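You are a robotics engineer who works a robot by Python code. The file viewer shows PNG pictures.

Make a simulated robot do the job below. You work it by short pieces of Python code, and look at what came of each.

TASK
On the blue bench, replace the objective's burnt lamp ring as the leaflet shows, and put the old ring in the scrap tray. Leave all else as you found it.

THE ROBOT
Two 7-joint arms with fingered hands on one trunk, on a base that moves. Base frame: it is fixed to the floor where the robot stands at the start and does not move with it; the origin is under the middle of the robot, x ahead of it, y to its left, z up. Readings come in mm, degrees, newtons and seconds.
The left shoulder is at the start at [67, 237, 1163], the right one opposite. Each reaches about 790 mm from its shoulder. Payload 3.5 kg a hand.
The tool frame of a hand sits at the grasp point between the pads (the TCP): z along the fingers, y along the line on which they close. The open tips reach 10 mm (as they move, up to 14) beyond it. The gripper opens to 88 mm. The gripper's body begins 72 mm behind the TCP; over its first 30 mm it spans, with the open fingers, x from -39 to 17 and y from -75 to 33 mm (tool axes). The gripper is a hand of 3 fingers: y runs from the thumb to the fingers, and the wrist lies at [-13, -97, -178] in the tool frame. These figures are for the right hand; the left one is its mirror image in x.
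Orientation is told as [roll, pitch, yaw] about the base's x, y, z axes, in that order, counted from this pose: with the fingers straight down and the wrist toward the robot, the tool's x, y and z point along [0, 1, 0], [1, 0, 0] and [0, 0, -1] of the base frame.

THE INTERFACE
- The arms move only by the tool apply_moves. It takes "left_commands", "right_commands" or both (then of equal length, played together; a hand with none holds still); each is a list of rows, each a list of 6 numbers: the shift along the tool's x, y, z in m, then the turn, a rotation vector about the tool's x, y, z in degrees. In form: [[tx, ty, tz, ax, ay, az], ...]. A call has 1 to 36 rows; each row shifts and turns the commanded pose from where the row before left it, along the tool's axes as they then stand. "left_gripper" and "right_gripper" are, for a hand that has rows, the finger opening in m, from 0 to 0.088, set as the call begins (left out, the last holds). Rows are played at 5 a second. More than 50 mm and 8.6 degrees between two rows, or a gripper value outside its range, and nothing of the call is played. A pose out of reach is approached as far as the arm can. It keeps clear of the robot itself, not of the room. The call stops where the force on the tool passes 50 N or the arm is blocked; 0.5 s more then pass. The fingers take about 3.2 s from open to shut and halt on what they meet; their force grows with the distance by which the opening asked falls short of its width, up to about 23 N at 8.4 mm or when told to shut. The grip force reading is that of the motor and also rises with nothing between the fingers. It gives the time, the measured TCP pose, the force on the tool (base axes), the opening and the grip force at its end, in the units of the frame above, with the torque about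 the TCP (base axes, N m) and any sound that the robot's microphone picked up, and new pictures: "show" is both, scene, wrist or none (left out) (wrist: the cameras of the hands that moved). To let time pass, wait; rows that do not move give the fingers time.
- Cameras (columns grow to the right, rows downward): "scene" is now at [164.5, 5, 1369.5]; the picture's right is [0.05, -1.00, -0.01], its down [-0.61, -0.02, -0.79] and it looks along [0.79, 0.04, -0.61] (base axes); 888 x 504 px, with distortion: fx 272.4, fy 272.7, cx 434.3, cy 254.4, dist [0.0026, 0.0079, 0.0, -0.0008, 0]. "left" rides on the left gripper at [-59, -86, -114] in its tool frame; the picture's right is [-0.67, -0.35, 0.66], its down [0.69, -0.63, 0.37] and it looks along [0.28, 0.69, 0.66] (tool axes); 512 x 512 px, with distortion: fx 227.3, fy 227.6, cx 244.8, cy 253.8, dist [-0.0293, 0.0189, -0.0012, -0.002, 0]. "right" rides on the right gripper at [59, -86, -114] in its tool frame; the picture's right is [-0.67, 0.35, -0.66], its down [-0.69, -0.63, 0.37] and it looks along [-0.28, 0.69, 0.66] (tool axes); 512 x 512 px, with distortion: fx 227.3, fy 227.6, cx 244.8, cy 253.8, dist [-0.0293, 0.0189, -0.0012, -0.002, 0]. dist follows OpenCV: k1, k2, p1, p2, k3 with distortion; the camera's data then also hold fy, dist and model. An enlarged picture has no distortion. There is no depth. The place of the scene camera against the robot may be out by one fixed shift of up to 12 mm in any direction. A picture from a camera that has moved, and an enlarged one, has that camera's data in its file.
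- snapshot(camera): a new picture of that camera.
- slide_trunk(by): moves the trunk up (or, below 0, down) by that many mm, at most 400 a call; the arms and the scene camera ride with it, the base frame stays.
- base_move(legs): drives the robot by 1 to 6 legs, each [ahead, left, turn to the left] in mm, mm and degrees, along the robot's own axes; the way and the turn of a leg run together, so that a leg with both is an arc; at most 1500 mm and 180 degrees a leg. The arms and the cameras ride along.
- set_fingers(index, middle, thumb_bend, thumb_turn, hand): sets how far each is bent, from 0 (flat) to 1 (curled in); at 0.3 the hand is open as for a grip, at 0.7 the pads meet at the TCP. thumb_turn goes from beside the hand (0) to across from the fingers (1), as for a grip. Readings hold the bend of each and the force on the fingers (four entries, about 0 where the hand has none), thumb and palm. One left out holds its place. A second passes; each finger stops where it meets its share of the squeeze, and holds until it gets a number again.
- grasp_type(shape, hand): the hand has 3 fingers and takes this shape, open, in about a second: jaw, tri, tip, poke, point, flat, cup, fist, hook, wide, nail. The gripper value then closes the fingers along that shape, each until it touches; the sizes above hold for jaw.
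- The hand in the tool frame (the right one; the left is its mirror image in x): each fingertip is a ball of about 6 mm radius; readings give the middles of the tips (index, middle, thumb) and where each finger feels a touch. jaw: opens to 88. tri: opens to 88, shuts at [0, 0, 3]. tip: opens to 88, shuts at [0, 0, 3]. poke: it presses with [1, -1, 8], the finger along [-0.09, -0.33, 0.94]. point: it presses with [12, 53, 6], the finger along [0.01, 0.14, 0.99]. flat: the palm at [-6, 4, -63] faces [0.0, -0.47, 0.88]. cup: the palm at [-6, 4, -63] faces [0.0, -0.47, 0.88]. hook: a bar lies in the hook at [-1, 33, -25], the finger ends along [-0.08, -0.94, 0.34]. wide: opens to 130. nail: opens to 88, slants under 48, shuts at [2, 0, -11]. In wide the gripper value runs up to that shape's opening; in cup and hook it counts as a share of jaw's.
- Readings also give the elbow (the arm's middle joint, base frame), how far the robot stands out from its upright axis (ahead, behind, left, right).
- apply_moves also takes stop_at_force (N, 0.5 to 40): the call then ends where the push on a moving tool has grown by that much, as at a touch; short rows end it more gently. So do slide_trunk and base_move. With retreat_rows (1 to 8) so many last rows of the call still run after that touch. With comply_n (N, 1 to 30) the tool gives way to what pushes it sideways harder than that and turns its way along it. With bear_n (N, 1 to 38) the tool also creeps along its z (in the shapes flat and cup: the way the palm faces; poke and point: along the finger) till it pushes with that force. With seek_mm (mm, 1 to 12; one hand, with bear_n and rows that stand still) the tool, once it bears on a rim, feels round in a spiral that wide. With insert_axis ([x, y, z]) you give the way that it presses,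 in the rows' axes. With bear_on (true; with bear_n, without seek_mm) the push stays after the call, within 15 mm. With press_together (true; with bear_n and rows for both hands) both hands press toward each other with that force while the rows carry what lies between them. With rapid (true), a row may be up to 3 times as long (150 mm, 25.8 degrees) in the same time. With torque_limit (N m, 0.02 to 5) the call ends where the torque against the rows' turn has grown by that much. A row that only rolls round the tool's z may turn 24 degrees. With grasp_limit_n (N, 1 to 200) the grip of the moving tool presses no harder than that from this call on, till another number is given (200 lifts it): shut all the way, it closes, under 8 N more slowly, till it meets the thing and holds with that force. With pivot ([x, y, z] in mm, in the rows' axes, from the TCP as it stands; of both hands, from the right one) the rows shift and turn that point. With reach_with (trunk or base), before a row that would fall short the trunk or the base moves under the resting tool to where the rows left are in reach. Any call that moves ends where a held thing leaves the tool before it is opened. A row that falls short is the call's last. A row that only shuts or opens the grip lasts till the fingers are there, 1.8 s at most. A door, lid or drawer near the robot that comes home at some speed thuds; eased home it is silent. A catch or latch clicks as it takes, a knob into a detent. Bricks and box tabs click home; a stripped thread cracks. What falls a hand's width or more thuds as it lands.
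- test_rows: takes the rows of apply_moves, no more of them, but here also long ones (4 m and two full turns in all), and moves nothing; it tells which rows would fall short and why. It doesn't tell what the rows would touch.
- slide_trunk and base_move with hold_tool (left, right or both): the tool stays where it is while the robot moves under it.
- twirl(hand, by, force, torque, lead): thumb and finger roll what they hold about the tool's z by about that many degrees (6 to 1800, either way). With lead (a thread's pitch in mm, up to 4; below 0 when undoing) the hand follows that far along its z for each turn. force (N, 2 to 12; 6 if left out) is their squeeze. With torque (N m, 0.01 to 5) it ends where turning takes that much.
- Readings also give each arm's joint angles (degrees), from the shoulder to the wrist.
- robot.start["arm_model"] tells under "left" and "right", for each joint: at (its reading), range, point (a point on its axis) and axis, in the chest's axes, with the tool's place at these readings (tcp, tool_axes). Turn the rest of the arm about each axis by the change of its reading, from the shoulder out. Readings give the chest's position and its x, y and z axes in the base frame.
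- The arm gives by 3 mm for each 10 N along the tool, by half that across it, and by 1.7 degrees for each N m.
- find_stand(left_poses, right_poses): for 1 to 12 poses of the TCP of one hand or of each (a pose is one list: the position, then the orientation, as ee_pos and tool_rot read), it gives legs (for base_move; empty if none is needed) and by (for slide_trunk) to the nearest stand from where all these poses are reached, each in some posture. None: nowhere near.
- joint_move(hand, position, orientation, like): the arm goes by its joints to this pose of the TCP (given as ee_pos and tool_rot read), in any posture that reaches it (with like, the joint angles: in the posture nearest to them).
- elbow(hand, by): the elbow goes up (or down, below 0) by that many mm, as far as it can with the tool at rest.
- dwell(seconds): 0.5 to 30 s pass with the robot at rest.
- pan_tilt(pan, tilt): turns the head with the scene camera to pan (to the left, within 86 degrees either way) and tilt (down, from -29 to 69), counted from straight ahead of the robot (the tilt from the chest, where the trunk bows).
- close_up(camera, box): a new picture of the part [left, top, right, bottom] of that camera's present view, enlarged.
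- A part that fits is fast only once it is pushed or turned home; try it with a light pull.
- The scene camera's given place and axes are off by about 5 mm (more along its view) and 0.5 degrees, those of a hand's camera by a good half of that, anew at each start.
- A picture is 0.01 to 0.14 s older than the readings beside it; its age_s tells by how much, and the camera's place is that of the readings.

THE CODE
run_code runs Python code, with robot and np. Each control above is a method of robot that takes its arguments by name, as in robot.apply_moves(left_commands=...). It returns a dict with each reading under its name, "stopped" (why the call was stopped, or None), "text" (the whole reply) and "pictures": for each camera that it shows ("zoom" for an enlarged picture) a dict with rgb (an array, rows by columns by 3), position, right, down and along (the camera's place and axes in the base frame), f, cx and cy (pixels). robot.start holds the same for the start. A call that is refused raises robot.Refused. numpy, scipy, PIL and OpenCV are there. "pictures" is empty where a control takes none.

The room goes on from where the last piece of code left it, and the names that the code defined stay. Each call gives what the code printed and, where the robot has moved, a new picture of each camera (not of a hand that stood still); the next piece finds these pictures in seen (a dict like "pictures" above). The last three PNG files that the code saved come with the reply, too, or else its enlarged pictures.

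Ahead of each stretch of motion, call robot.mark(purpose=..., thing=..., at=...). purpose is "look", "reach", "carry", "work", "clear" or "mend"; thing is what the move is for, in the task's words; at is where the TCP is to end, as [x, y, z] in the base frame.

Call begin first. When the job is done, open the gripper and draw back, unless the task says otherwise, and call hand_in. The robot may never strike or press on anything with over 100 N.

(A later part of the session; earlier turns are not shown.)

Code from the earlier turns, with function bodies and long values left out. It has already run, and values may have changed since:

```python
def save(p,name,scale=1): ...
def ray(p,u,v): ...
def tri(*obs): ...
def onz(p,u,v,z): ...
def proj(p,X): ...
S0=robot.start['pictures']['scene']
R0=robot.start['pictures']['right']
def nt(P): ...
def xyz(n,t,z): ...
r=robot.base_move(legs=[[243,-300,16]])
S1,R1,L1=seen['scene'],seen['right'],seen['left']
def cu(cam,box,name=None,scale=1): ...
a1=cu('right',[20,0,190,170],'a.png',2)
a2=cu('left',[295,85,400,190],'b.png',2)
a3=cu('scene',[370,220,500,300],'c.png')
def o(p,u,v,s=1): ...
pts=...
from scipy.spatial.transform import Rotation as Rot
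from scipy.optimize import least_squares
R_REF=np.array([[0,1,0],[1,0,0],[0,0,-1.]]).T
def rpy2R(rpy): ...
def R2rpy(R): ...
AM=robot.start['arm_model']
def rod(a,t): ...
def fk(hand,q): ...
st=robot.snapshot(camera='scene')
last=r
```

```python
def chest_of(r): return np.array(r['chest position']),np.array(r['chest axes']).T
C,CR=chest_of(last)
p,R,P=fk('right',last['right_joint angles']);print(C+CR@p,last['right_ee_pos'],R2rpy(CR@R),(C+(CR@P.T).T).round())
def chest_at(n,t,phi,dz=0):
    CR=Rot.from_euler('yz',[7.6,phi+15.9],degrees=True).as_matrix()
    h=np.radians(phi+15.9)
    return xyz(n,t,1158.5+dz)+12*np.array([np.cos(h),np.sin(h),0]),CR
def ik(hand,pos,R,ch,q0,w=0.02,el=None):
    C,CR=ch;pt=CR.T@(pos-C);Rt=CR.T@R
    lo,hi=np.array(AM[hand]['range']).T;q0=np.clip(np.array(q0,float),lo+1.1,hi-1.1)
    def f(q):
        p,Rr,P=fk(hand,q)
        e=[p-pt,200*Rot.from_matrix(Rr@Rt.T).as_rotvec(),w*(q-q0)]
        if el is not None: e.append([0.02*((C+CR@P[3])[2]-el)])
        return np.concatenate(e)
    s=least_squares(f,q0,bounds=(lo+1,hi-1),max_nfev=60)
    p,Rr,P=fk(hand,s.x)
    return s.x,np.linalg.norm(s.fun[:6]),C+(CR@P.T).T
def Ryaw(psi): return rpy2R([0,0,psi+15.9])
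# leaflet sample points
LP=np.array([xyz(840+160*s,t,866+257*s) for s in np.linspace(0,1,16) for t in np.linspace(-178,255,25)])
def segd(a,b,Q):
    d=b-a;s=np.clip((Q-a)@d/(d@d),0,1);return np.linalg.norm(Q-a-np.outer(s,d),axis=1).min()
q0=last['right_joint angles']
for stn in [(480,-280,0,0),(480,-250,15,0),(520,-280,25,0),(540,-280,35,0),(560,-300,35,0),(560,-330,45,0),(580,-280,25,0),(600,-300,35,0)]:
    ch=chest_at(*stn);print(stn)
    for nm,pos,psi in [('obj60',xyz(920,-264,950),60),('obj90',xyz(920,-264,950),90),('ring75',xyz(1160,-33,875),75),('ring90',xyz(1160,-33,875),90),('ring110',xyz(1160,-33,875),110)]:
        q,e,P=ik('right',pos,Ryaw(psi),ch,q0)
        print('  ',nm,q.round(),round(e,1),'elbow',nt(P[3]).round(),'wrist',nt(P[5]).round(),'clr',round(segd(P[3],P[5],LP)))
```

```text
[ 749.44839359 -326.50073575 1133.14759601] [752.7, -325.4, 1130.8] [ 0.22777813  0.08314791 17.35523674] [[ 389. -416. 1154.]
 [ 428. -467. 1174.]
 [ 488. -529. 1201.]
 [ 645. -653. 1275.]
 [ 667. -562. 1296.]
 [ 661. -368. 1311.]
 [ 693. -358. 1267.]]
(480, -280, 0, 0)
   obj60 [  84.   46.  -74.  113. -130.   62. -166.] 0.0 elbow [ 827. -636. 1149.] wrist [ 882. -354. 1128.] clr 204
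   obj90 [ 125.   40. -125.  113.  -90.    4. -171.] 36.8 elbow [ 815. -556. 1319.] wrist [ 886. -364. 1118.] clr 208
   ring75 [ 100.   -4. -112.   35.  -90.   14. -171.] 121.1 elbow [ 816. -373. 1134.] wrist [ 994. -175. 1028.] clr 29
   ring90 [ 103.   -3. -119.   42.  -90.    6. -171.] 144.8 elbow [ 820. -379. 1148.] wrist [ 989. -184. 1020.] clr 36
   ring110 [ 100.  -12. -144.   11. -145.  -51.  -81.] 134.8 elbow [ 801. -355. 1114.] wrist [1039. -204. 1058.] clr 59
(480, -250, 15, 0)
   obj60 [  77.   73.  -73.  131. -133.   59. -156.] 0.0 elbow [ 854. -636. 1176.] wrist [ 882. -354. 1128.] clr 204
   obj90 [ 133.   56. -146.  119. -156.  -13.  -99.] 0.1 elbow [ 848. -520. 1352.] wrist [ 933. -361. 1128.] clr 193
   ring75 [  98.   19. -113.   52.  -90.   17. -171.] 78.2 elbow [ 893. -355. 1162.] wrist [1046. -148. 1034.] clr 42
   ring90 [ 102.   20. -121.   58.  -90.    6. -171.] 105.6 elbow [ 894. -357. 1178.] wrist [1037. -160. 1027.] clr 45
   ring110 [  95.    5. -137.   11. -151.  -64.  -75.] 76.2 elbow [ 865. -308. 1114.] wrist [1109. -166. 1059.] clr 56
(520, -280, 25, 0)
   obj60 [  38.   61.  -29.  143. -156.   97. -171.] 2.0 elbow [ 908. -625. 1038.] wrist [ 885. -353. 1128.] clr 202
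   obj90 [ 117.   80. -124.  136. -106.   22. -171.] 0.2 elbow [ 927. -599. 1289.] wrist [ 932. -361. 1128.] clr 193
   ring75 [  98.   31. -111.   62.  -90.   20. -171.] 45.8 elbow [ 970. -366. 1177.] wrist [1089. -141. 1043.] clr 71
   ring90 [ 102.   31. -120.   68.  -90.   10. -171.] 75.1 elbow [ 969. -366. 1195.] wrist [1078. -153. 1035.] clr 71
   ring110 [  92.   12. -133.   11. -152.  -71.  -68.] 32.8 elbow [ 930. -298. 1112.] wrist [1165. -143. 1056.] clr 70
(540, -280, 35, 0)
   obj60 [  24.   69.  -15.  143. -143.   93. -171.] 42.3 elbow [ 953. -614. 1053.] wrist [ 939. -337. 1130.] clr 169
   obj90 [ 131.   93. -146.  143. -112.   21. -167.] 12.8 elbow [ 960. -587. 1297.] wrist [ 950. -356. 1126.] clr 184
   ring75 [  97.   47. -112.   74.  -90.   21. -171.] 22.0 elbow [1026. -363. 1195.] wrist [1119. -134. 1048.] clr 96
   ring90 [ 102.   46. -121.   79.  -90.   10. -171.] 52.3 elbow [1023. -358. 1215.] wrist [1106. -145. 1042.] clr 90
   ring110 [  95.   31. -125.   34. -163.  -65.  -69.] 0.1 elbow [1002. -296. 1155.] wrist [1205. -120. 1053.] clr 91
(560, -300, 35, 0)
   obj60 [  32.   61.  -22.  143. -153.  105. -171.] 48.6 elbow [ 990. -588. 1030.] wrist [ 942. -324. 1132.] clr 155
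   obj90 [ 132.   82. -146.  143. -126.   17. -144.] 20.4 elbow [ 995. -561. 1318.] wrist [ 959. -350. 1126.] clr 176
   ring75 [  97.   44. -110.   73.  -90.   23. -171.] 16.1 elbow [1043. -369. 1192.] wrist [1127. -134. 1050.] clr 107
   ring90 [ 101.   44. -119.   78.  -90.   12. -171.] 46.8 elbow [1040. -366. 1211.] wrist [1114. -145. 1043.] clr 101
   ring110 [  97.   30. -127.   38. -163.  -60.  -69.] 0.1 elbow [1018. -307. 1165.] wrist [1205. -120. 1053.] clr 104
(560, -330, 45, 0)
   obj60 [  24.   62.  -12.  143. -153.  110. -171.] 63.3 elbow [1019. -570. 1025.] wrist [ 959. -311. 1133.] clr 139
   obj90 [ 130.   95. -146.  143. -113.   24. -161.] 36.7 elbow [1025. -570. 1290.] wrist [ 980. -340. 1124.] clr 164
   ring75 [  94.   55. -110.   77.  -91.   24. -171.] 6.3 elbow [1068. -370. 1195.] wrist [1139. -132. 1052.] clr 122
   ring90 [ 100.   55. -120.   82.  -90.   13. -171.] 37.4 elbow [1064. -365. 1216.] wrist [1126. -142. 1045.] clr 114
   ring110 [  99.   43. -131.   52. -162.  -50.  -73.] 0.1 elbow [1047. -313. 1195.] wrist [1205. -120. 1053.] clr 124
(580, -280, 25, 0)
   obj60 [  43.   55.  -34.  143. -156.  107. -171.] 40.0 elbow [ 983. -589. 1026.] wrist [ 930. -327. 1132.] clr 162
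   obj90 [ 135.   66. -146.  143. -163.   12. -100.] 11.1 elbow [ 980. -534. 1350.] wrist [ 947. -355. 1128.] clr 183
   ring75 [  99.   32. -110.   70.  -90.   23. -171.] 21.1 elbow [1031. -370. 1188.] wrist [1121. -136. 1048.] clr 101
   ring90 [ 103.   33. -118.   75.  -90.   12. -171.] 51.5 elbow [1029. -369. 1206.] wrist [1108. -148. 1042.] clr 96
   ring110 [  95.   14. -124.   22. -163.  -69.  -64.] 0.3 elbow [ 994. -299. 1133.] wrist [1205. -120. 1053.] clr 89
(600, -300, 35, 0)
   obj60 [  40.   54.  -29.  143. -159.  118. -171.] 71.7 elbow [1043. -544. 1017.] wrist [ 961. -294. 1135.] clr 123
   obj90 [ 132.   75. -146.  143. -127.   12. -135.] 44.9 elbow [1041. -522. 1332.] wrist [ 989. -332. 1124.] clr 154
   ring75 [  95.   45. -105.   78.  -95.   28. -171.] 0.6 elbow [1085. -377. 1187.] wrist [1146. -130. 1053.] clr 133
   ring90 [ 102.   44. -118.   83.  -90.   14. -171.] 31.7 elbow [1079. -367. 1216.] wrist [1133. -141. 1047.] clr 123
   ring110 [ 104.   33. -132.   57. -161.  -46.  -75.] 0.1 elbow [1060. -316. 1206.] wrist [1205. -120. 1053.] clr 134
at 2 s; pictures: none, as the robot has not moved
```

```python
import time
lo,hi=np.array(AM['right']['range']).T
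def ikm(pos,R,ch,q0,hand='right'):
    # maximise margin
    C,CR=ch;pt=CR.T@(pos-C);Rt=CR.T@R
    def f(q):
        p,Rr,P=fk(hand,q);m=np.minimum(q-lo,hi-q)
        return np.concatenate([p-pt,200*Rot.from_matrix(Rr@Rt.T).as_rotvec(),0.05*np.maximum(0,25-m),0.002*(q-q0)])
    s=least_squares(f,np.clip(q0,lo+1,hi-1),bounds=(lo,hi),max_nfev=40)
    p,Rr,P=fk(hand,s.x)
    return s.x,np.linalg.norm(s.fun[:6]),C+(CR@P.T).T,np.minimum(s.x-lo,hi-s.x).min()
t0=time.time()
qa=np.array([80,60,-70,125,-130,70,-150.]);qb=np.array([95,45,-105,78,-110,30,-160.])
for stn in [(420,-280,15,0),(440,-280,25,0),(460,-280,25,100),(540,-300,45,0),(560,-300,45,0),(560,-300,55,0),(560,-350,55,0),(560,-250,40,0),(560,-300,45,100),(560,-300,45,200),(560,-200,30,0),(560,-200,30,150)]:
    ch=chest_at(*stn);print(stn)
    for nm,pos,psi,qq in [('obj20',xyz(920,-264,950),20,qa),('obj60',xyz(920,-264,990),60,qa),('ring75',xyz(1160,-33,875),75,qb),('ring90',xyz(1160,-33,875),90,qb)]:
        q,e,P,m=ikm(pos,Ryaw(psi),ch,qq)
        print('  ',nm,q.round(),'err',round(e,1),'m',round(m),'elbow',nt(P[3]).round(),'clr',round(segd(P[3],P[5],LP)))
print(time.time()-t0)
```

```text
(420, -280, 15, 0)
   obj20 [ 116.   55. -115.  121. -144.   62.  -94.] err 0.0 m 20 elbow [ 822. -546. 1291.] clr 195
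   obj60 [ 120.   65. -119.  116. -104.   28. -151.] err 0.0 m 21 elbow [ 800. -590. 1310.] clr 215
   ring75 [  96.   13. -112.   38.  -90.   15. -172.] err 114.6 m 0 elbow [ 822. -361. 1138.] clr 25
   ring90 [  99.   15. -120.   45.  -90.    6. -172.] err 139.4 m 0 elbow [ 825. -367. 1152.] clr 31
(440, -280, 25, 0)
   obj20 [ 110.   70. -112.  134. -153.   75.  -94.] err 0.1 m 10 elbow [ 873. -553. 1274.] clr 195
   obj60 [ 100.   85.  -96.  130. -122.   47. -149.] err 0.0 m 14 elbow [ 844. -625. 1256.] clr 215
   ring75 [  95.   28. -112.   50.  -90.   17. -172.] err 81.4 m 0 elbow [ 886. -356. 1158.] clr 41
   ring90 [  98.   29. -120.   56.  -90.    7. -172.] err 108.8 m 0 elbow [ 888. -360. 1174.] clr 44
(460, -280, 25, 100)
   obj20 [ 115.   47. -137.  128. -164.   63.  -60.] err 11.8 m 0 elbow [ 907. -438. 1377.] clr 185
   obj60 [  62.   76.  -70.  130. -146.   56. -148.] err 0.0 m 14 elbow [ 874. -632. 1242.] clr 215
   ring75 [  86.   21. -113.   41.  -90.   11. -172.] err 79.3 m 0 elbow [ 890. -341. 1197.] clr 34
   ring90 [  84.   10. -143.   11. -148.  -44.  -71.] err 67.9 m 4 elbow [ 862. -312. 1163.] clr 46
(540, -300, 45, 0)
   obj20 [  63.   74.  -56.  144. -164.  131. -122.] err 72.6 m 0 elbow [1052. -476. 1143.] clr 110
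   obj60 [ -66.  112.   70.  144. -120.   57. -142.] err 42.6 m 0 elbow [ 973. -600. 1260.] clr 172
   ring75 [  94.   59. -111.   80.  -90.   22. -172.] err 10.9 m 0 elbow [1052. -363. 1200.] clr 112
   ring90 [ 100.   59. -122.   84.  -90.   11. -172.] err 41.8 m 0 elbow [1048. -356. 1221.] clr 103
(560, -300, 45, 0)
   obj20 [  79.   66.  -74.  144. -164.  136. -111.] err 80.4 m 0 elbow [1078. -411. 1170.] clr 105
   obj60 [ -66.  115.   72.  144. -118.   59. -141.] err 54.7 m 0 elbow [1000. -585. 1264.] clr 158
   ring75 [  94.   60. -111.   82.  -90.   23. -172.] err 3.1 m 0 elbow [1072. -365. 1203.] clr 124
   ring90 [ 100.   59. -122.   87.  -90.   12. -172.] err 34.3 m 0 elbow [1068. -357. 1224.] clr 115
(560, -300, 55, 0)
   obj20 [  34.   77.  -24.  144. -164.  141. -134.] err 108.2 m 0 elbow [1079. -462. 1105.] clr 67
   obj60 [ -66.   96.   70.  144. -108.   63. -156.] err 80.5 m 0 elbow [1005. -590. 1239.] clr 145
   ring75 [  99.   74. -124.   92.  -94.   15. -161.] err 0.1 m 11 elbow [1087. -345. 1233.] clr 129
   ring90 [ 101.   74. -127.   94.  -90.    9. -172.] err 25.8 m 0 elbow [1086. -344. 1238.] clr 125
(560, -350, 55, 0)
   obj20 [  84.   66.  -81.  144. -164.  140. -102.] err 77.5 m 0 elbow [1088. -364. 1184.] clr 104
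   obj60 [ -66.  114.   73.  144. -121.   67. -134.] err 60.6 m 0 elbow [1042. -558. 1264.] clr 147
   ring75 [  94.   67. -114.   83.  -90.   21. -168.] err 0.1 m 4 elbow [1086. -362. 1210.] clr 131
   ring90 [  98.   67. -120.   87.  -90.   13. -172.] err 28.9 m 0 elbow [1084. -361. 1222.] clr 125
(560, -250, 40, 0)
   obj20 [  44.   72.  -34.  144. -164.  134. -138.] err 93.1 m 0 elbow [1037. -502. 1097.] clr 87
   obj60 [ -66.  107.   70.  144. -110.   54. -156.] err 57.1 m 0 elbow [ 951. -606. 1254.] clr 166
   ring75 [  97.   60. -114.   86.  -90.   20. -172.] err 5.7 m 0 elbow [1064. -357. 1211.] clr 118
   ring90 [ 103.   58. -125.   90.  -90.    9. -172.] err 36.4 m 0 elbow [1058. -345. 1233.] clr 108
(560, -300, 45, 100)
   obj20 [ 116.   24. -147.  144. -164.   85.  -23.] err 40.2 m 0 elbow [ 972. -200. 1355.] clr 152
   obj60 [  -2.   61.   -7.  144. -156.   85. -172.] err 55.8 m 0 elbow [ 948. -622. 1103.] clr 170
   ring75 [  82.   51. -110.   70.  -90.   14. -172.] err 3.2 m 0 elbow [1067. -340. 1233.] clr 118
   ring90 [  88.   50. -120.   75.  -90.    4. -172.] err 31.9 m 0 elbow [1066. -331. 1254.] clr 112
(560, -300, 45, 200)
   obj20 [ 102.   16. -147.  132. -164.   89.  -21.] err 41.3 m 0 elbow [ 963. -178. 1368.] clr 170
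   obj60 [ -17.   55.  -14.  139. -164.   63. -172.] err 36.3 m 0 elbow [ 883. -658. 1186.] clr 214
   ring75 [  71.   39. -108.   53.  -90.    7. -172.] err 13.9 m 0 elbow [1039. -316. 1255.] clr 98
   ring90 [  74.   28. -133.   30. -146.  -33.  -85.] err 0.0 m 14 elbow [1012. -275. 1242.] clr 96
(560, -200, 30, 0)
   obj20 [  31.   68.  -19.  144. -164.  128. -153.] err 83.8 m 0 elbow [ 961. -548. 1057.] clr 113
   obj60 [ -66.  108.   68.  144. -107.   48. -163.] err 40.3 m 0 elbow [ 886. -617. 1254.] clr 186
   ring75 [  99.   52. -115.   85.  -90.   18. -172.] err 15.5 m 0 elbow [1038. -350. 1213.] clr 100
   ring90 [ 105.   50. -126.   89.  -90.    6. -172.] err 45.5 m 0 elbow [1033. -336. 1235.] clr 91
(560, -200, 30, 150)
   obj20 [  17.   82.  -45.  142. -164.   72. -121.] err 72.1 m 0 elbow [ 921. -606. 1246.] clr 177
   obj60 [ -10.   68.  -16.  144. -158.   62. -172.] err 17.3 m 0 elbow [ 836. -637. 1184.] clr 207
   ring75 [  82.   38. -116.   65.  -90.    6. -172.] err 17.5 m 0 elbow [1029. -311. 1255.] clr 90
   ring90 [  86.   28. -136.   46. -147.  -33.  -90.] err 0.0 m 11 elbow [1014. -265. 1251.] clr 97
3.777254819869995
at 2 s; pictures: none, as the robot has not moved
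```

```python
seeds=[qa,qb,np.array([90,35,-130,50,-146,-33,-85.]),np.array([120,60,-130,115,-140,20,-100.])]
def ikb(pos,R,ch):
    res=[ikm(pos,R,ch,s) for s in seeds]
    return min(res,key=lambda x:x[1]*10-x[3])
for stn in [(420,-280,15,0),(440,-280,25,100),(480,-280,30,150),(500,-280,35,100),(520,-280,35,200),(540,-280,35,0),(540,-280,35,100),(560,-250,30,100),(560,-300,45,100)]:
    ch=chest_at(*stn);print(stn)
    for nm,pos,psi in [('obj20',xyz(920,-264,950),20),('obj60',xyz(920,-264,990),60),('obj90',xyz(920,-264,990),90),('obj90l',xyz(920,-264,920),90),('ring75',xyz(1160,-33,875),75),('ring90',xyz(1160,-33,875),90),('ring110',xyz(1160,-33,875),110)]:
        q,e,P,m=ikb(pos,Ryaw(psi),ch)
        print('  ',nm,q.round(),'err',round(e,1),'m',round(m),'elbow',nt(P[3]).round(),'clr',round(segd(P[3],P[5],LP)))
```

```text
(420, -280, 15, 0)
   obj20 [ 122.   52. -123.  121. -142.   56.  -88.] err 0.0 m 22 elbow [ 815. -528. 1313.] clr 195
   obj60 [ 124.   63. -123.  116. -103.   25. -149.] err 0.0 m 23 elbow [ 797. -582. 1321.] clr 215
   obj90 [ 136.   49. -147.  104. -153.  -29.  -86.] err 0.0 m 0 elbow [ 786. -510. 1364.] clr 200
   obj90l [ 125.   46. -144.  102. -146.  -22. -101.] err 0.0 m 3 elbow [ 815. -502. 1319.] clr 188
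   ring75 [  95.    3. -146.   11. -154.  -38.  -52.] err 90.7 m 1 elbow [ 800. -331. 1108.] clr 42
   ring90 [  95.    4. -144.   11. -149.  -45.  -66.] err 104.7 m 3 elbow [ 802. -335. 1110.] clr 49
   ring110 [  94.    6. -130.   11. -159.  -54.  -79.] err 125.6 m 5 elbow [ 805. -337. 1114.] clr 53
(440, -280, 25, 100)
   obj20 [ 112.   52. -134.  125. -164.   62.  -66.] err 8.5 m 0 elbow [ 892. -464. 1365.] clr 188
   obj60 [  68.   77.  -77.  126. -142.   50. -147.] err 0.0 m 18 elbow [ 858. -626. 1258.] clr 215
   obj90 [ 121.   62. -146.  115. -143.   -9. -118.] err 0.0 m 1 elbow [ 872. -516. 1402.] clr 200
   obj90l [ 103.   62. -134.  109. -140.   -3. -132.] err 0.0 m 13 elbow [ 893. -523. 1332.] clr 188
   ring75 [  83.   10. -138.   11. -160.  -34.  -57.] err 66.8 m 4 elbow [ 841. -311. 1162.] clr 37
   ring90 [  84.   11. -141.   11. -150.  -42.  -72.] err 80.7 m 6 elbow [ 845. -315. 1164.] clr 43
   ring110 [  84.   12. -133.   11. -155.  -52.  -85.] err 101.2 m 9 elbow [ 847. -316. 1168.] clr 46
(480, -280, 30, 150)
   obj20 [ 114.   34. -147.  126. -164.   63.  -43.] err 29.8 m 0 elbow [ 927. -336. 1408.] clr 171
   obj60 [  36.   74.  -54.  133. -160.   61. -149.] err 0.0 m 4 elbow [ 884. -635. 1230.] clr 215
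   obj90 [  95.   77. -124.  124. -137.   12. -148.] err 0.0 m 20 elbow [ 934. -562. 1373.] clr 200
   obj90l [  74.   72. -109.  116. -144.   14. -151.] err 0.0 m 20 elbow [ 937. -565. 1300.] clr 188
   ring75 [  77.   12. -135.   11. -162.  -33.  -59.] err 41.4 m 2 elbow [ 884. -297. 1186.] clr 37
   ring90 [  78.   13. -136.   11. -153.  -42.  -74.] err 55.3 m 9 elbow [ 888. -301. 1188.] clr 43
   ring110 [  78.   14. -134.   11. -153.  -52.  -87.] err 75.8 m 9 elbow [ 891. -302. 1193.] clr 47
(500, -280, 35, 100)
   obj20 [ 121.   44. -147.  139. -164.   70.  -45.] err 28.6 m 0 elbow [ 954. -341. 1399.] clr 173
   obj60 [  18.   76.  -28.  144. -158.   74. -156.] err 0.2 m 0 elbow [ 899. -641. 1174.] clr 215
   obj90 [ 105.   90. -130.  136. -133.   18. -154.] err 0.0 m 8 elbow [ 943. -580. 1354.] clr 200
   obj90l [  71.   86. -103.  130. -146.   21. -152.] err 0.0 m 14 elbow [ 955. -582. 1280.] clr 188
   ring75 [  84.   21. -141.   22. -154.  -39.  -56.] err 0.0 m 6 elbow [ 939. -280. 1182.] clr 47
   ring90 [  80.   19. -133.   11. -155.  -54.  -65.] err 13.1 m 9 elbow [ 930. -281. 1159.] clr 50
   ring110 [  80.   20. -132.   11. -152.  -64.  -79.] err 35.2 m 9 elbow [ 933. -283. 1162.] clr 54
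(520, -280, 35, 200)
   obj20 [ 106.   24. -147.  125. -164.   75.  -35.] err 43.1 m 0 elbow [ 959. -258. 1398.] clr 167
   obj60 [   4.   60.  -28.  133. -164.   65. -169.] err 16.4 m 0 elbow [ 859. -646. 1190.] clr 213
   obj90 [  52.   82.  -87.  129. -152.   27. -155.] err 0.0 m 12 elbow [ 967. -594. 1332.] clr 200
   obj90l [  41.   73.  -81.  118. -156.   24. -158.] err 0.0 m 8 elbow [ 957. -588. 1272.] clr 188
   ring75 [  71.   14. -135.   11. -157.  -31.  -64.] err 21.7 m 7 elbow [ 923. -284. 1208.] clr 42
   ring90 [  71.   15. -132.   11. -154.  -40.  -77.] err 35.4 m 9 elbow [ 927. -288. 1211.] clr 52
   ring110 [  72.   16. -131.   11. -153.  -51.  -90.] err 55.6 m 9 elbow [ 931. -289. 1216.] clr 59
(540, -280, 35, 0)
   obj20 [ 143.   44. -147.  144. -138.   56.  -52.] err 49.4 m 0 elbow [ 931. -354. 1394.] clr 137
   obj60 [  30.   70.  -10.  144. -138.  102. -172.] err 40.3 m 0 elbow [ 968. -602. 1071.] clr 179
   obj90 [ 141.   94. -147.  144. -103.   28. -172.] err 16.3 m 0 elbow [ 948. -593. 1311.] clr 181
   obj90l [ 124.   88. -147.  144. -147.   19. -134.] err 4.1 m 0 elbow [ 975. -568. 1292.] clr 186
   ring75 [ 110.   33. -147.   64. -149.  -21.  -66.] err 0.0 m 0 elbow [ 995. -293. 1234.] clr 81
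   ring90 [ 105.   33. -142.   55. -151.  -37.  -70.] err 0.0 m 5 elbow [1002. -299. 1210.] clr 91
   ring110 [  97.   29. -136.   33. -151.  -65.  -72.] err 0.0 m 11 elbow [ 998. -288. 1160.] clr 84
(540, -280, 35, 100)
   obj20 [ 124.   27. -147.  144. -164.   76.  -29.] err 27.7 m 0 elbow [ 954. -264. 1396.] clr 178
   obj60 [  11.   61.  -19.  144. -161.   88. -172.] err 25.1 m 0 elbow [ 910. -628. 1102.] clr 193
   obj90 [  93.   92. -118.  144. -148.   27. -145.] err 0.1 m 0 elbow [ 982. -590. 1334.] clr 200
   obj90l [  52.   85.  -83.  137. -153.   33. -155.] err 0.0 m 7 elbow [ 982. -604. 1243.] clr 188
   ring75 [  94.   27. -142.   49. -148.  -21.  -72.] err 0.0 m 5 elbow [ 996. -286. 1241.] clr 81
   ring90 [  89.   25. -138.   36. -150.  -40.  -73.] err 0.0 m 9 elbow [ 991. -287. 1211.] clr 82
   ring110 [  80.   19. -131.   11. -153.  -67.  -75.] err 12.0 m 9 elbow [ 967. -276. 1159.] clr 64
(560, -250, 30, 100)
   obj20 [ 125.   19. -147.  144. -164.   75.  -24.] err 33.5 m 0 elbow [ 948. -231. 1392.] clr 169
   obj60 [  13.   64.  -23.  144. -155.   82. -172.] err 33.4 m 0 elbow [ 907. -631. 1116.] clr 188
   obj90 [ 112.   84. -140.  144. -164.   20. -125.] err 4.0 m 0 elbow [ 988. -559. 1368.] clr 197
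   obj90l [  56.   84.  -88.  138. -154.   32. -156.] err 0.0 m 6 elbow [ 978. -603. 1245.] clr 188
   ring75 [  97.   25. -141.   56. -146.  -17.  -78.] err 0.0 m 6 elbow [1009. -284. 1252.] clr 88
   ring90 [  93.   24. -139.   45. -149.  -35.  -79.] err 0.0 m 8 elbow [1006. -284. 1230.] clr 93
   ring110 [  81.   15. -133.   11. -151.  -70.  -76.] err 3.5 m 9 elbow [ 976. -267. 1158.] clr 62
(560, -300, 45, 100)
   obj20 [ 116.   24. -147.  144. -164.   85.  -23.] err 40.2 m 0 elbow [ 972. -200. 1355.] clr 152
   obj60 [  -2.   61.   -7.  144. -156.   85. -172.] err 55.8 m 0 elbow [ 948. -622. 1103.] clr 170
   obj90 [   4.   94.  -25.  144. -128.   38. -172.] err 26.2 m 0 elbow [1002. -624. 1261.] clr 187
   obj90l [  10.   85.  -44.  143. -160.   43. -159.] err 0.0 m 1 elbow [1003. -616. 1209.] clr 188
   ring75 [  94.   43. -136.   69. -141.   -6.  -92.] err 0.0 m 11 elbow [1052. -293. 1270.] clr 111
   ring90 [  93.   42. -137.   61. -146.  -23.  -89.] err 0.0 m 10 elbow [1050. -289. 1258.] clr 120
   ring110 [  88.   38. -136.   45. -149.  -48.  -88.] err 0.0 m 11 elbow [1042. -279. 1228.] clr 117
at 2 s; pictures: none, as the robot has not moved
```

```python
# leaflet lean from right camera: intersect edge rays with vertical plane of foot's right edge
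A=xyz(840,-166,866);B=xyz(1025,-183,866);nn=np.cross(B-A,[0,0,1]);nn/=np.linalg.norm(nn)
for p_,u,v in [o(a1,135,600,2),o(a1,607,2,2),(R0,232,1),(S0,415,149),(S1,391,175),(L1,168,55)]:
    oo,d=ray(p_,u,v);s=(A-oo)@nn/(d@nn);print('edge',nt(oo+s*d))
ql=np.array(last['left_joint angles'])
for stn in [(380,-280,10,0),(380,-280,15,0),(400,-280,15,0),(400,-280,20,0),(380,-320,15,0),(380,-250,10,0),(380,-280,15,50)]:
    ch=chest_at(*stn);print(stn)
    q,e,P,m=ikm(np.array(last['left_ee_pos']),rpy2R(last['left_tool_rot']),ch,ql,'left');print('   left',q.round(),round(e,1),round(m))
    for nm,pos,psi in [('obj0',xyz(920,-264,950),0),('obj45',xyz(920,-264,915),45),('obj45h',xyz(920,-264,1000),45),('obj60',xyz(920,-264,1000),60),('p1',xyz(930,-500,875),45),('p2',xyz(840,-450,875),45),('p3',xyz(910,-400,875),45),('tray',xyz(1068,-383,880),45),('tray',xyz(1068,-383,880),20)]:
        q,e,P,m=ikm(pos,Ryaw(psi),ch,qa)
        print('  ',nm,q.round(),'err',round(e,1),'m',round(m),'elbow',nt(P[3]).round())
```

```text
edge [ 839.9 -166.   872.1]
edge [ 937.  -174.9 1042. ]
edge [ 933.2 -174.6 1116.2]
edge [1068.9 -187.  1098.3]
edge [ 981.5 -179.  1126.3]
edge [ 672.9 -150.6 1157.8]
(380, -280, 10, 0)
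   left [  64.   47.  -30.  144.  136. -164.  150.] 11.7 0
   obj0 [ 111.   44. -107.  105. -139.   76.  -95.] err 0.0 m 25 elbow [ 778. -525. 1265.]
   obj45 [  87.   54.  -85.  103. -133.   53. -147.] err 0.0 m 25 elbow [ 774. -604. 1170.]
   obj45h [ 107.   58.  -98.  105. -115.   48. -147.] err 0.0 m 25 elbow [ 762. -598. 1262.]
   obj60 [ 114.   57. -108.  102.  -90.   34. -172.] err 2.4 m 0 elbow [ 756. -590. 1286.]
   p1 [ 106.   78. -132.  105.  -91.    8. -172.] err 4.4 m 0 elbow [ 702. -698. 1253.]
   p2 [  70.   88.  -87.  127. -138.   36. -147.] err 0.0 m 17 elbow [ 659. -750. 1188.]
   p3 [  86.   73.  -99.  111. -129.   32. -147.] err 0.0 m 25 elbow [ 722. -692. 1196.]
   tray [  95.   53. -112.   74.  -90.   21. -172.] err 26.7 m 0 elbow [ 776. -594. 1197.]
   tray [  88.   52.  -96.   72. -117.   41. -147.] err 0.0 m 25 elbow [ 776. -597. 1167.]
(380, -280, 15, 0)
   left [  71.   50.  -40.  144.  115. -139.  132.] 0.0 0
   obj0 [ 114.   50. -113.  111. -139.   74.  -90.] err 0.0 m 25 elbow [ 791. -518. 1281.]
   obj45 [  80.   61.  -79.  109. -138.   57. -147.] err 0.0 m 25 elbow [ 785. -611. 1158.]
   obj45h [ 100.   66.  -91.  111. -121.   55. -147.] err 0.0 m 25 elbow [ 777. -608. 1244.]
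   obj60 [ 116.   64. -114.  107.  -91.   32. -169.] err 0.1 m 3 elbow [ 766. -589. 1297.]
   p1 [ 108.   86. -138.  108.  -92.    7. -172.] err 2.2 m 0 elbow [ 709. -698. 1258.]
   p2 [  51.   94.  -70.  131. -139.   37. -148.] err 0.0 m 13 elbow [ 659. -752. 1186.]
   p3 [  77.   81.  -92.  116. -132.   35. -147.] err 0.0 m 25 elbow [ 726. -698. 1189.]
   tray [  94.   61. -112.   79.  -90.   21. -172.] err 21.1 m 0 elbow [ 789. -598. 1204.]
   tray [  79.   61.  -84.   79. -127.   47. -147.] err 0.0 m 25 elbow [ 783. -615. 1150.]
(400, -280, 15, 0)
   left [  67.   43.  -33.  144.  136. -164.  150.] 11.1 0
   obj0 [ 117.   49. -116.  115. -139.   74.  -85.] err 0.0 m 25 elbow [ 806. -511. 1294.]
   obj45 [  87.   62.  -88.  113. -139.   54. -137.] err 0.0 m 25 elbow [ 806. -608. 1184.]
   obj45h [  94.   67.  -82.  115. -127.   62. -147.] err 0.0 m 25 elbow [ 797. -618. 1224.]
   obj60 [ 124.   63. -122.  111.  -92.   26. -161.] err 0.0 m 11 elbow [ 777. -580. 1322.]
   p1 [ 103.   91. -131.  113. -105.   11. -164.] err 0.1 m 8 elbow [ 713. -715. 1250.]
   p2 [  36.   94.  -54.  134. -142.   41. -149.] err 0.0 m 10 elbow [ 664. -762. 1172.]
   p3 [  69.   83.  -83.  120. -137.   40. -147.] err 0.0 m 24 elbow [ 735. -710. 1176.]
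   tray [  95.   63. -113.   83.  -90.   21. -172.] err 13.8 m 0 elbow [ 804. -607. 1209.]
   tray [  72.   63.  -74.   86. -135.   54. -147.] err 0.0 m 25 elbow [ 793. -632. 1133.]
(400, -280, 20, 0)
   left [  74.   46.  -42.  143.  114. -139.  131.] 0.0 1
   obj0 [ 114.   56. -114.  120. -144.   79.  -85.] err 0.0 m 20 elbow [ 825. -517. 1286.]
   obj45 [  90.   69.  -95.  118. -142.   51. -130.] err 0.0 m 22 elbow [ 819. -602. 1207.]
   obj45h [  87.   74.  -76.  120. -130.   65. -147.] err 0.0 m 24 elbow [ 808. -622. 1213.]
   obj60 [ 124.   71. -124.  116.  -99.   28. -156.] err 0.0 m 16 elbow [ 789. -587. 1318.]
   p1 [  98.  100. -127.  116. -107.   13. -166.] err 0.1 m 6 elbow [ 710. -720. 1244.]
   p2 [   3.   97.  -23.  136. -142.   40. -149.] err 0.0 m 8 elbow [ 663. -760. 1175.]
   p3 [  55.   90.  -70.  124. -138.   41. -147.] err 0.0 m 20 elbow [ 737. -713. 1173.]
   tray [  94.   71. -114.   87.  -90.   20. -172.] err 9.5 m 0 elbow [ 815. -609. 1215.]
   tray [  66.   70.  -70.   91. -137.   55. -145.] err 0.0 m 27 elbow [ 801. -638. 1136.]
(380, -320, 15, 0)
   left [  61.   54.  -29.  144.  115. -139.  122.] 0.0 0
   obj0 [ 111.   44. -107.  104. -139.   79.  -93.] err 0.0 m 25 elbow [ 798. -528. 1264.]
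   obj45 [  86.   54.  -85.  104. -137.   56. -142.] err 0.0 m 27 elbow [ 800. -612. 1170.]
   obj45h [  98.   59.  -85.  106. -125.   60. -147.] err 0.0 m 25 elbow [ 793. -616. 1228.]
   obj60 [ 118.   57. -114.  102.  -91.   31. -164.] err 0.0 m 8 elbow [ 776. -591. 1301.]
   p1 [ 101.   84. -126.  110. -114.   14. -152.] err 0.0 m 20 elbow [ 721. -732. 1244.]
   p2 [  48.   86.  -61.  131. -145.   49. -149.] err 0.0 m 13 elbow [ 680. -779. 1148.]
   p3 [  72.   75.  -83.  115. -137.   44. -147.] err 0.0 m 25 elbow [ 743. -720. 1162.]
   tray [  94.   56. -110.   75.  -90.   24. -172.] err 15.8 m 0 elbow [ 798. -614. 1196.]
   tray [  77.   55.  -79.   77. -133.   53. -147.] err 0.0 m 25 elbow [ 792. -630. 1134.]
(380, -250, 10, 0)
   left [  71.   45.  -38.  144.  135. -164.  158.] 7.5 0
   obj0 [ 112.   49. -110.  109. -140.   73.  -94.] err 0.0 m 24 elbow [ 772. -520. 1272.]
   obj45 [  88.   59.  -88.  106. -131.   49. -147.] err 0.0 m 25 elbow [ 764. -597. 1182.]
   obj45h [ 110.   63. -102.  108. -112.   44. -148.] err 0.0 m 24 elbow [ 749. -589. 1274.]
   obj60 [ 115.   62. -111.  105.  -90.   32. -172.] err 6.5 m 0 elbow [ 745. -581. 1292.]
   p1 [ 108.   80. -138.  105.  -91.    5. -172.] err 12.2 m 0 elbow [ 693. -675. 1260.]
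   p2 [  82.   92. -103.  126. -135.   26. -146.] err 0.0 m 18 elbow [ 648. -723. 1217.]
   p3 [  92.   77. -110.  111. -124.   25. -147.] err 0.0 m 25 elbow [ 712. -669. 1217.]
   tray [  95.   57. -113.   76.  -90.   19. -172.] err 30.9 m 0 elbow [ 770. -581. 1202.]
   tray [  91.   55. -104.   73. -110.   35. -147.] err 0.0 m 25 elbow [ 772. -578. 1185.]
(380, -280, 15, 50)
   left [  53.   38.  -34.  144.  112. -159.  134.] 1.0 0
   obj0 [ 108.   46. -114.  108. -146.   73.  -84.] err 0.1 m 18 elbow [ 801. -507. 1299.]
   obj45 [  86.   58.  -95.  105. -142.   45. -133.] err 0.0 m 22 elbow [ 793. -591. 1218.]
   obj45h [  87.   63.  -82.  110. -132.   57. -147.] err 0.0 m 25 elbow [ 784. -611. 1241.]
   obj60 [ 117.   58. -124.  106.  -95.   19. -157.] err 0.0 m 15 elbow [ 776. -563. 1344.]
   p1 [  93.   82. -128.  103. -116.    4. -149.] err 0.0 m 19 elbow [ 725. -694. 1271.]
   p2 [  36.   86.  -59.  125. -146.   38. -150.] err 0.0 m 18 elbow [ 658. -753. 1183.]
   p3 [  64.   76.  -83.  111. -139.   35. -147.] err 0.0 m 25 elbow [ 728. -697. 1192.]
   tray [  88.   57. -111.   73.  -90.   17. -172.] err 20.0 m 0 elbow [ 795. -588. 1221.]
   tray [  71.   56.  -79.   74. -132.   45. -147.] err 0.0 m 25 elbow [ 782. -607. 1161.]
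at 2 s; pictures: none, as the robot has not moved
```

```python
def leg_to(r,n,t,phi):
    x,y,h=r['robot x, y, heading'];d=xyz(n,t,0)[:2]-np.array([x,y]);turn=phi+15.9-h
    a=np.radians(h+turn/2);k=1 if abs(turn)<1e-3 else np.radians(turn/2)/np.sin(np.radians(turn/2))
    return [float(k*(d[0]*np.cos(a)+d[1]*np.sin(a))),float(k*(-d[0]*np.sin(a)+d[1]*np.cos(a))),float(turn)]
def show(r,h='right'):
    global last
    last=r
    rp=np.array(r[h+'_tool_rot'])
    print('t',r['clock'],'stop',r['stopped'],'| nt',nt(r[h+'_ee_pos']),'rp',rp[:2],'psi',round(rp[2]-15.9,1),'| F',r[h+'_force'],'M',r[h+'_wrist_torque'],'| w',r[h+'_gripper_width'],'g',r[h+'_grasp_force'],'ff',r[h+'_finger forces'])
    print('   tips',r[h+'_fingertips'],'q',r[h+'_joint angles'],'elb',nt(r[h+'_elbow']))
    for k in r:
        if k not in robot.start: print('   ',k,':',r[k])
lg=leg_to(last,355,-325,17);print(lg)
robot.mark(purpose='reach',thing='objective on the blue bench',at=list(xyz(817,-390,1131)))
r=robot.base_move(legs=[lg],hold_tool='left');show(r);show(r,'left');print(r['robot x, y, heading'],r['stands out'])
r=robot.pan_tilt(pan=-20,tilt=40);show(r)
```

```text
[148.36140960500146, -18.804956922192297, 15.5]
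t 5.9 stop None | nt [ 820.1 -386.7 1130.6] rp [0.  0.2] psi 17.3 | F [-0.9, -0.1, -0.7] M [-0.03, 0.01, 0.01] | w 87.9 g 0.0 ff [0.0, 0.0, 0.0, 0.1, 0.0, 0.0]
   tips [[5.4, 49.2, 1.9], [-8.6, 50.6, 3.3], [0.9, -50.2, 1.0]] q [102.7, 84.1, -64.2, 132.8, -128.1, 101.1, -136.7] elb [ 706.1 -714.8 1278.4]
t 5.9 stop None | nt [ 708.4  -80.3 1047.8] rp [0.2 0. ] psi 1.8 | F [-0.1, 0.1, 0.1] M [-0.02, -0.03, 0.0] | w 87.7 g 0.2 ff [0.0, 0.1, 0.1, 0.0, 0.1, 0.1]
   tips [[-4.9, 49.0, 2.3], [8.9, 50.6, 2.8], [-0.2, -50.4, 1.1]] q [73.5, 63.4, -44.2, 138.3, 101.4, -112.8, 106.8] elb [ 501.1  181.1 1154.8]
[434.1, -212.0, 33.2] [488.0, 251.0, 513.0, 539.0]
t 7.1 stop None | nt [ 819.7 -387.8 1131.4] rp [0.  0.2] psi 17.3 | F [0.5, 0.3, 0.0] M [0.0, -0.01, -0.02] | w 87.9 g 0.1 ff [0.1, 0.0, 0.1, 0.1, 0.0, 0.0]
   tips [[5.4, 49.2, 1.9], [-8.6, 50.6, 3.3], [0.9, -50.2, 1.0]] q [102.7, 84.1, -64.2, 132.7, -128.1, 101.0, -136.7] elb [ 707.6 -714.2 1276. ]
at 7 s; pictures: scene, right, left
```

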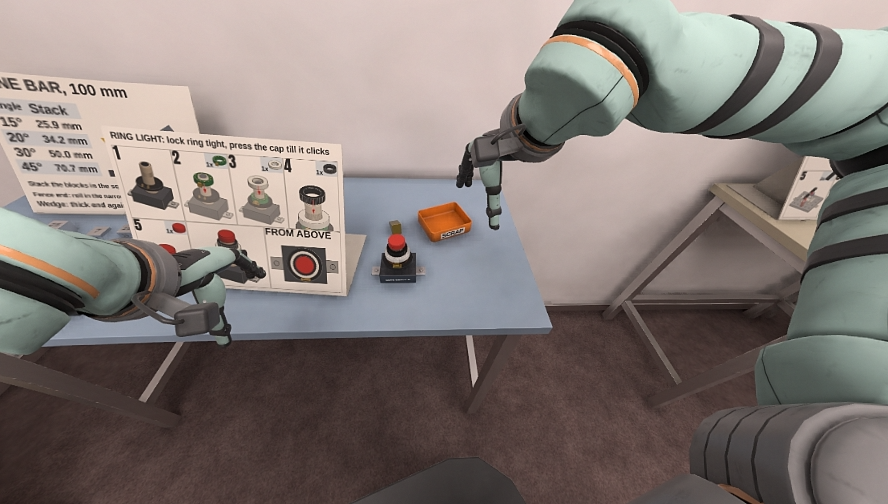

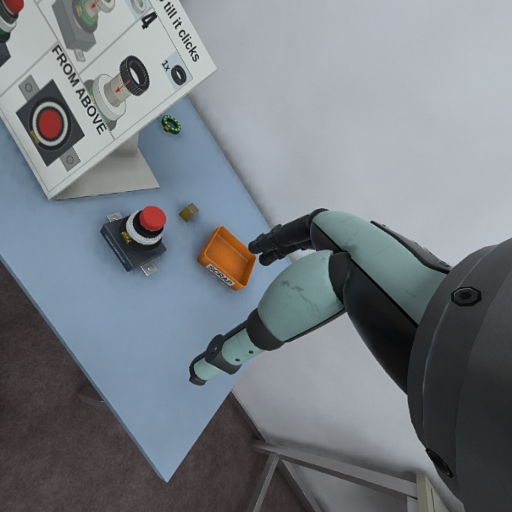

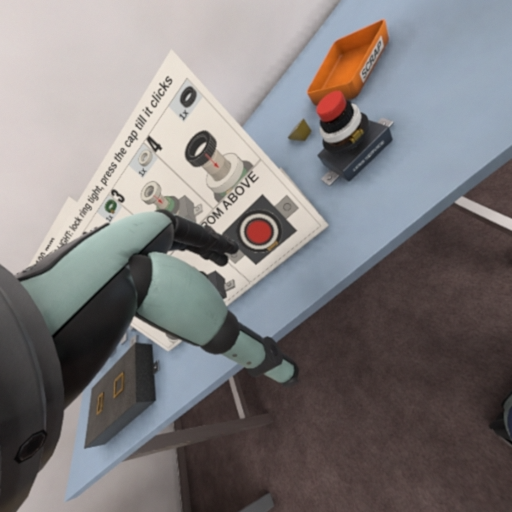

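```python
S2,R2,L2=seen['scene'],seen['right'],seen['left'];st2=last
b1=cu('right',[92,195,178,281],'a.png',2)
b2=cu('left',[305,87,405,187],'b.png',2)
b3=cu('scene',[330,210,478,294],'c.png',1.5)
for b in (b1,b2,b3): print({k:v for k,v in b.items() if k!='rgb'})
```

```text
{'position': array([ 790. , -145.4, 1245.3]), 'right': array([ 0.6596, -0.3705,  0.6539]), 'down': array([-0.1546, -0.9183, -0.3644]), 'along': array([ 0.7355,  0.1393, -0.6631]), 'f': 1340.2, 'cx': 906.1, 'cy': 348.9, 'age_s': 0.112}
{'position': array([ 640.6,   32.9, 1161.7]), 'right': array([-0.1302, -0.7419, -0.6579]), 'down': array([-0.8092,  0.4629, -0.3618]), 'along': array([ 0.573 ,  0.4852, -0.6606]), 'f': 1139.4, 'cx': -303.6, 'cy': 845.7, 'age_s': 0.12}
{'position': array([ 575.2, -161.1, 1353.2]), 'right': array([ 0.2313, -0.9719,  0.0446]), 'down': array([-0.7062, -0.1992, -0.6794]), 'along': array([ 0.6692,  0.1256, -0.7324]), 'f': 1635.9, 'cx': 625.2, 'cy': 266.6, 'age_s': 0.128}
at 7 s; pictures: a.png, b.png, c.png
```

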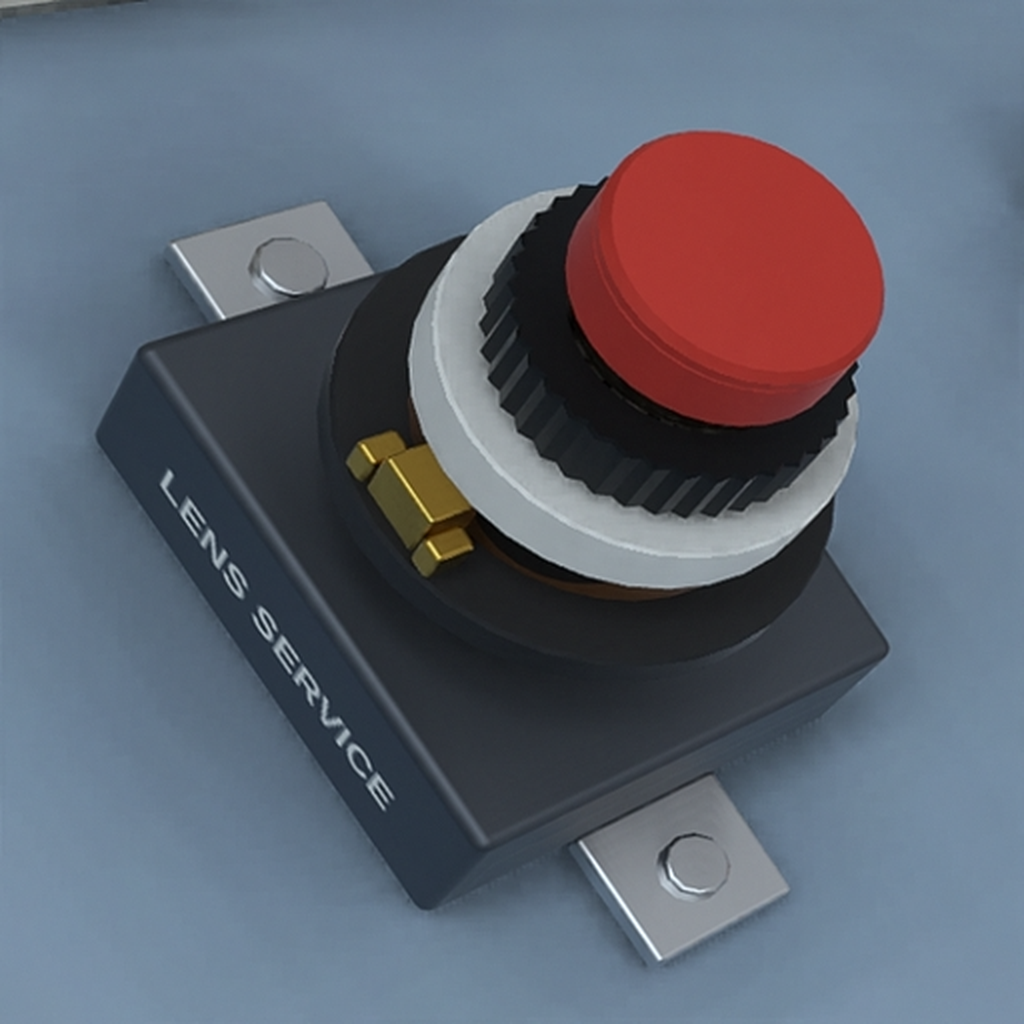

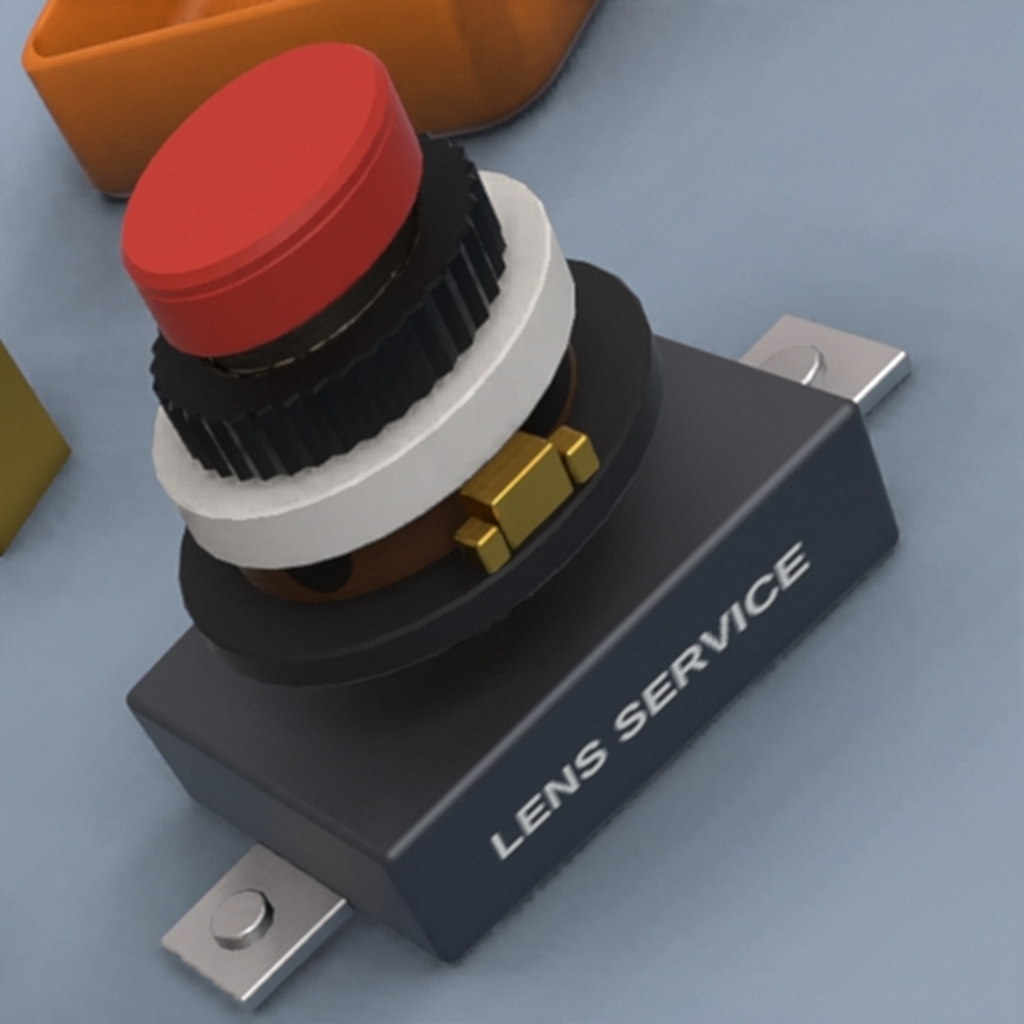

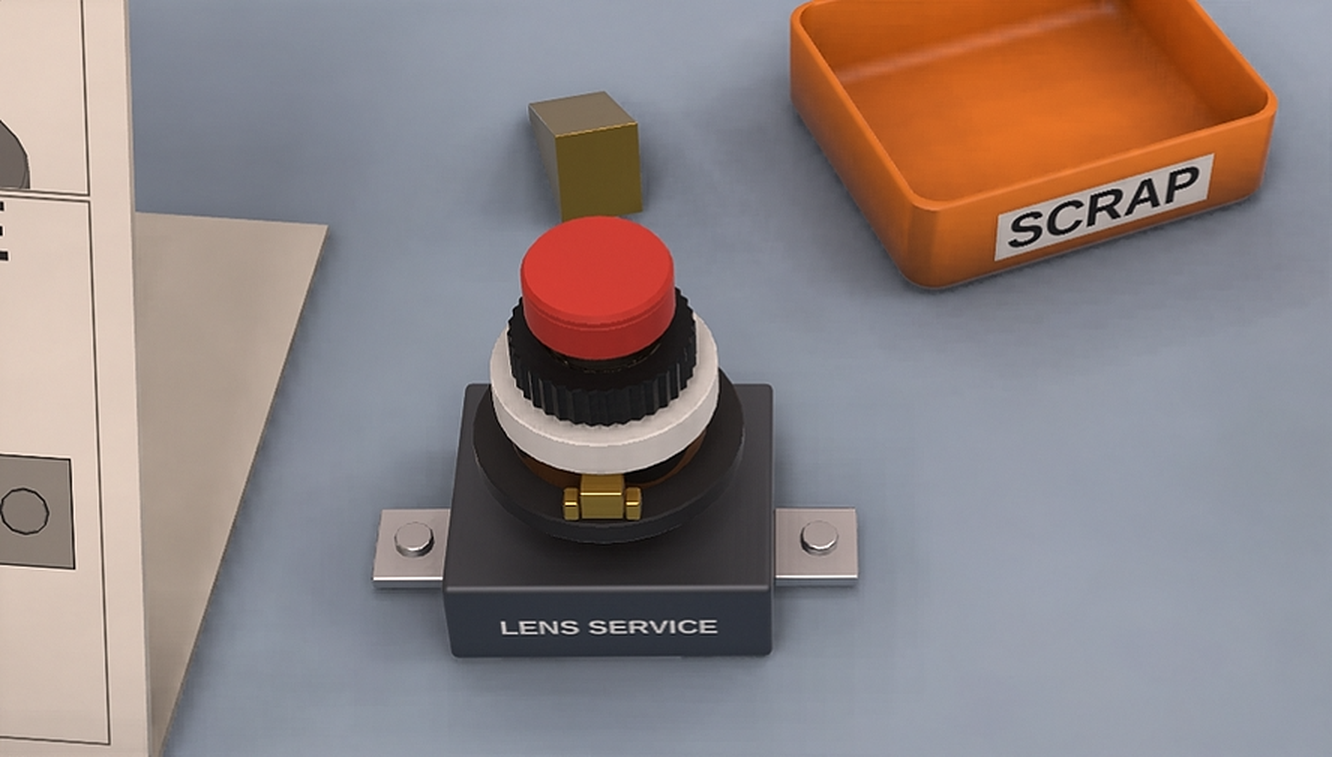

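```python
pts2={
'cap top':[o(b1,746,253,2),o(b2,255,160,2),o(b3,597,266,1.5)],
'blk fl bot':[o(b1,94,440,2),o(b2,451,965,2),o(b3,452,658,1.5)],
'blk fr bot':[o(b1,424,913,2),o(b2,901,539,2),o(b3,771,655,1.5)],
'blk fl top':[o(b1,140,348,2),o(b2,391,858,2),o(b3,443,589,1.5)],
'blk fr top':[o(b1,484,846,2),o(b2,857,402,2),o(b3,774,587,1.5)],
'blk br top':[o(b1,891,650,2),o(b3,772,384,1.5)],
'blk bl top':[o(b2,126,697,2),o(b3,466,384,1.5)],
'lscrew':[o(b1,293,266,2),o(b2,238,914,2),o(b3,413,537,1.5)],
'rscrew':[o(b1,697,864,2),o(b3,819,535,1.5)],
'l ear front':[o(b1,167,243,2),o(b2,244,1003,2),o(b3,373,580,1.5)],
'l ear back':[o(b1,325,201,2),o(b2,161,943,2),o(b3,381,510,1.5)],
'r ear front':[o(b1,659,961,2),o(b2,907,351,2),o(b3,858,577,1.5)],
'r ear back':[o(b1,790,888,2),o(b2,786,315,2),o(b3,855,508,1.5)],
'tab tl':[o(b1,386,461,2),o(b2,493,505,2),o(b3,581,489,1.5)],
'tab tr':[o(b1,431,524,2),o(b2,553,444,2),o(b3,624,489,1.5)],
}
for k,v in pts2.items():
    X,e=tri(*v);print(k,nt(X),e, ' hands',nt(tri(*v[:2])[0]),tri(*v[:2])[1], ' R+S', nt(tri(v[0],v[-1])[0]))
print('leaf top',nt(tri((R2,217,69),(L2,172,49),(S2,342,145))[0]))
print('leaf bot',nt(tri((R2,49,200),(L2,328,225),(S2,346,296))[0]))
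print('base front',nt(onz(S2,476,457,250)),nt(onz(S2,476,457,350)),nt(onz(S2,476,457,700)),nt(onz(S2,476,457,1000)))
b4=cu('right',[130,82,215,167],'a.png',2)
```

```text
cap top [ 918.5 -264.4  961.2] [2.4, 5.1, 6.3]  hands [ 917.8 -261.4  964. ] [2.2, 2.2]  R+S [ 908.2 -268.3  970.1]
blk fl bot [ 886.4 -224.6  855. ] [2.3, 5.0, 5.4]  hands [ 885.5 -222.4  858.8] [2.6, 2.6]  R+S [ 880.2 -228.   861.5]
blk fr bot [ 886.4 -304.5  855.8] [2.7, 4.8, 5.6]  hands [ 885.2 -301.5  860.8] [2.2, 2.2]  R+S [ 882.3 -305.8  858.6]
blk fl top [ 885.7 -224.9  883.4] [2.4, 4.6, 5.7]  hands [ 884.9 -222.5  886.8] [2.1, 2.1]  R+S [ 878.7 -228.8  891.2]
blk fr top [ 886.1 -304.5  883.5] [3.2, 4.8, 6.3]  hands [ 884.7 -301.1  888.3] [2.1, 2.1]  R+S [ 880.2 -306.2  889.2]
blk br top [ 947.8 -306.2  888.7] [3.8, 3.8]  hands [ 947.8 -306.2  888.7] [3.8, 3.8]  R+S [ 947.8 -306.2  888.7]
blk bl top [ 966.5 -225.5  872.9] [5.2, 5.2]  hands [ 966.5 -225.5  872.9] [5.2, 5.2]  R+S [ 966.5 -225.5  872.9]
lscrew [ 921.1 -211.5  861.3] [2.3, 5.2, 6.1]  hands [ 920.3 -209.1  864.9] [2.4, 2.4]  R+S [ 913.4 -215.8  869.1]
rscrew [ 916.7 -318.2  864.1] [3.6, 3.6]  hands [ 916.7 -318.2  864.1] [3.6, 3.6]  R+S [ 916.7 -318.2  864.1]
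l ear front [ 909.  -202.   857.9] [2.5, 5.0, 6.1]  hands [ 908.3 -199.5  861.4] [2.3, 2.3]  R+S [ 900.7 -207.   867.7]
l ear back [ 933.3 -201.6  857.4] [2.2, 5.2, 6.0]  hands [ 932.6 -199.3  860.7] [2.5, 2.5]  R+S [ 924.8 -206.5  866.2]
r ear front [ 908.9 -326.7  859.4] [2.7, 5.2, 5.9]  hands [ 907.4 -323.5  864.7] [2.4, 2.4]  R+S [ 905.3 -327.9  860.7]
r ear back [ 932.5 -326.5  859.2] [2.5, 5.3, 6.0]  hands [ 931.  -323.2  864.4] [2.5, 2.5]  R+S [ 928.8 -327.7  860.5]
tab tl [ 889.3 -259.7  915.5] [2.7, 4.9, 5.7]  hands [ 888.2 -256.9  918.6] [2.5, 2.5]  R+S [ 880.5 -263.4  925. ]
tab tr [ 889.4 -269.5  915.5] [2.9, 4.8, 6.0]  hands [ 888.3 -266.4  918.9] [2.3, 2.3]  R+S [ 880.6 -272.9  925.1]
leaf top [ 994.  -170.8 1124.4]
leaf bot [ 849.7 -155.5  858.1]
base front [ 624.3 -504.5  250. ] [ 613.8 -487.1  350. ] [ 577.2 -426.2  700. ] [ 545.9 -374.  1000. ]
at 7 s; pictures: a.png
```

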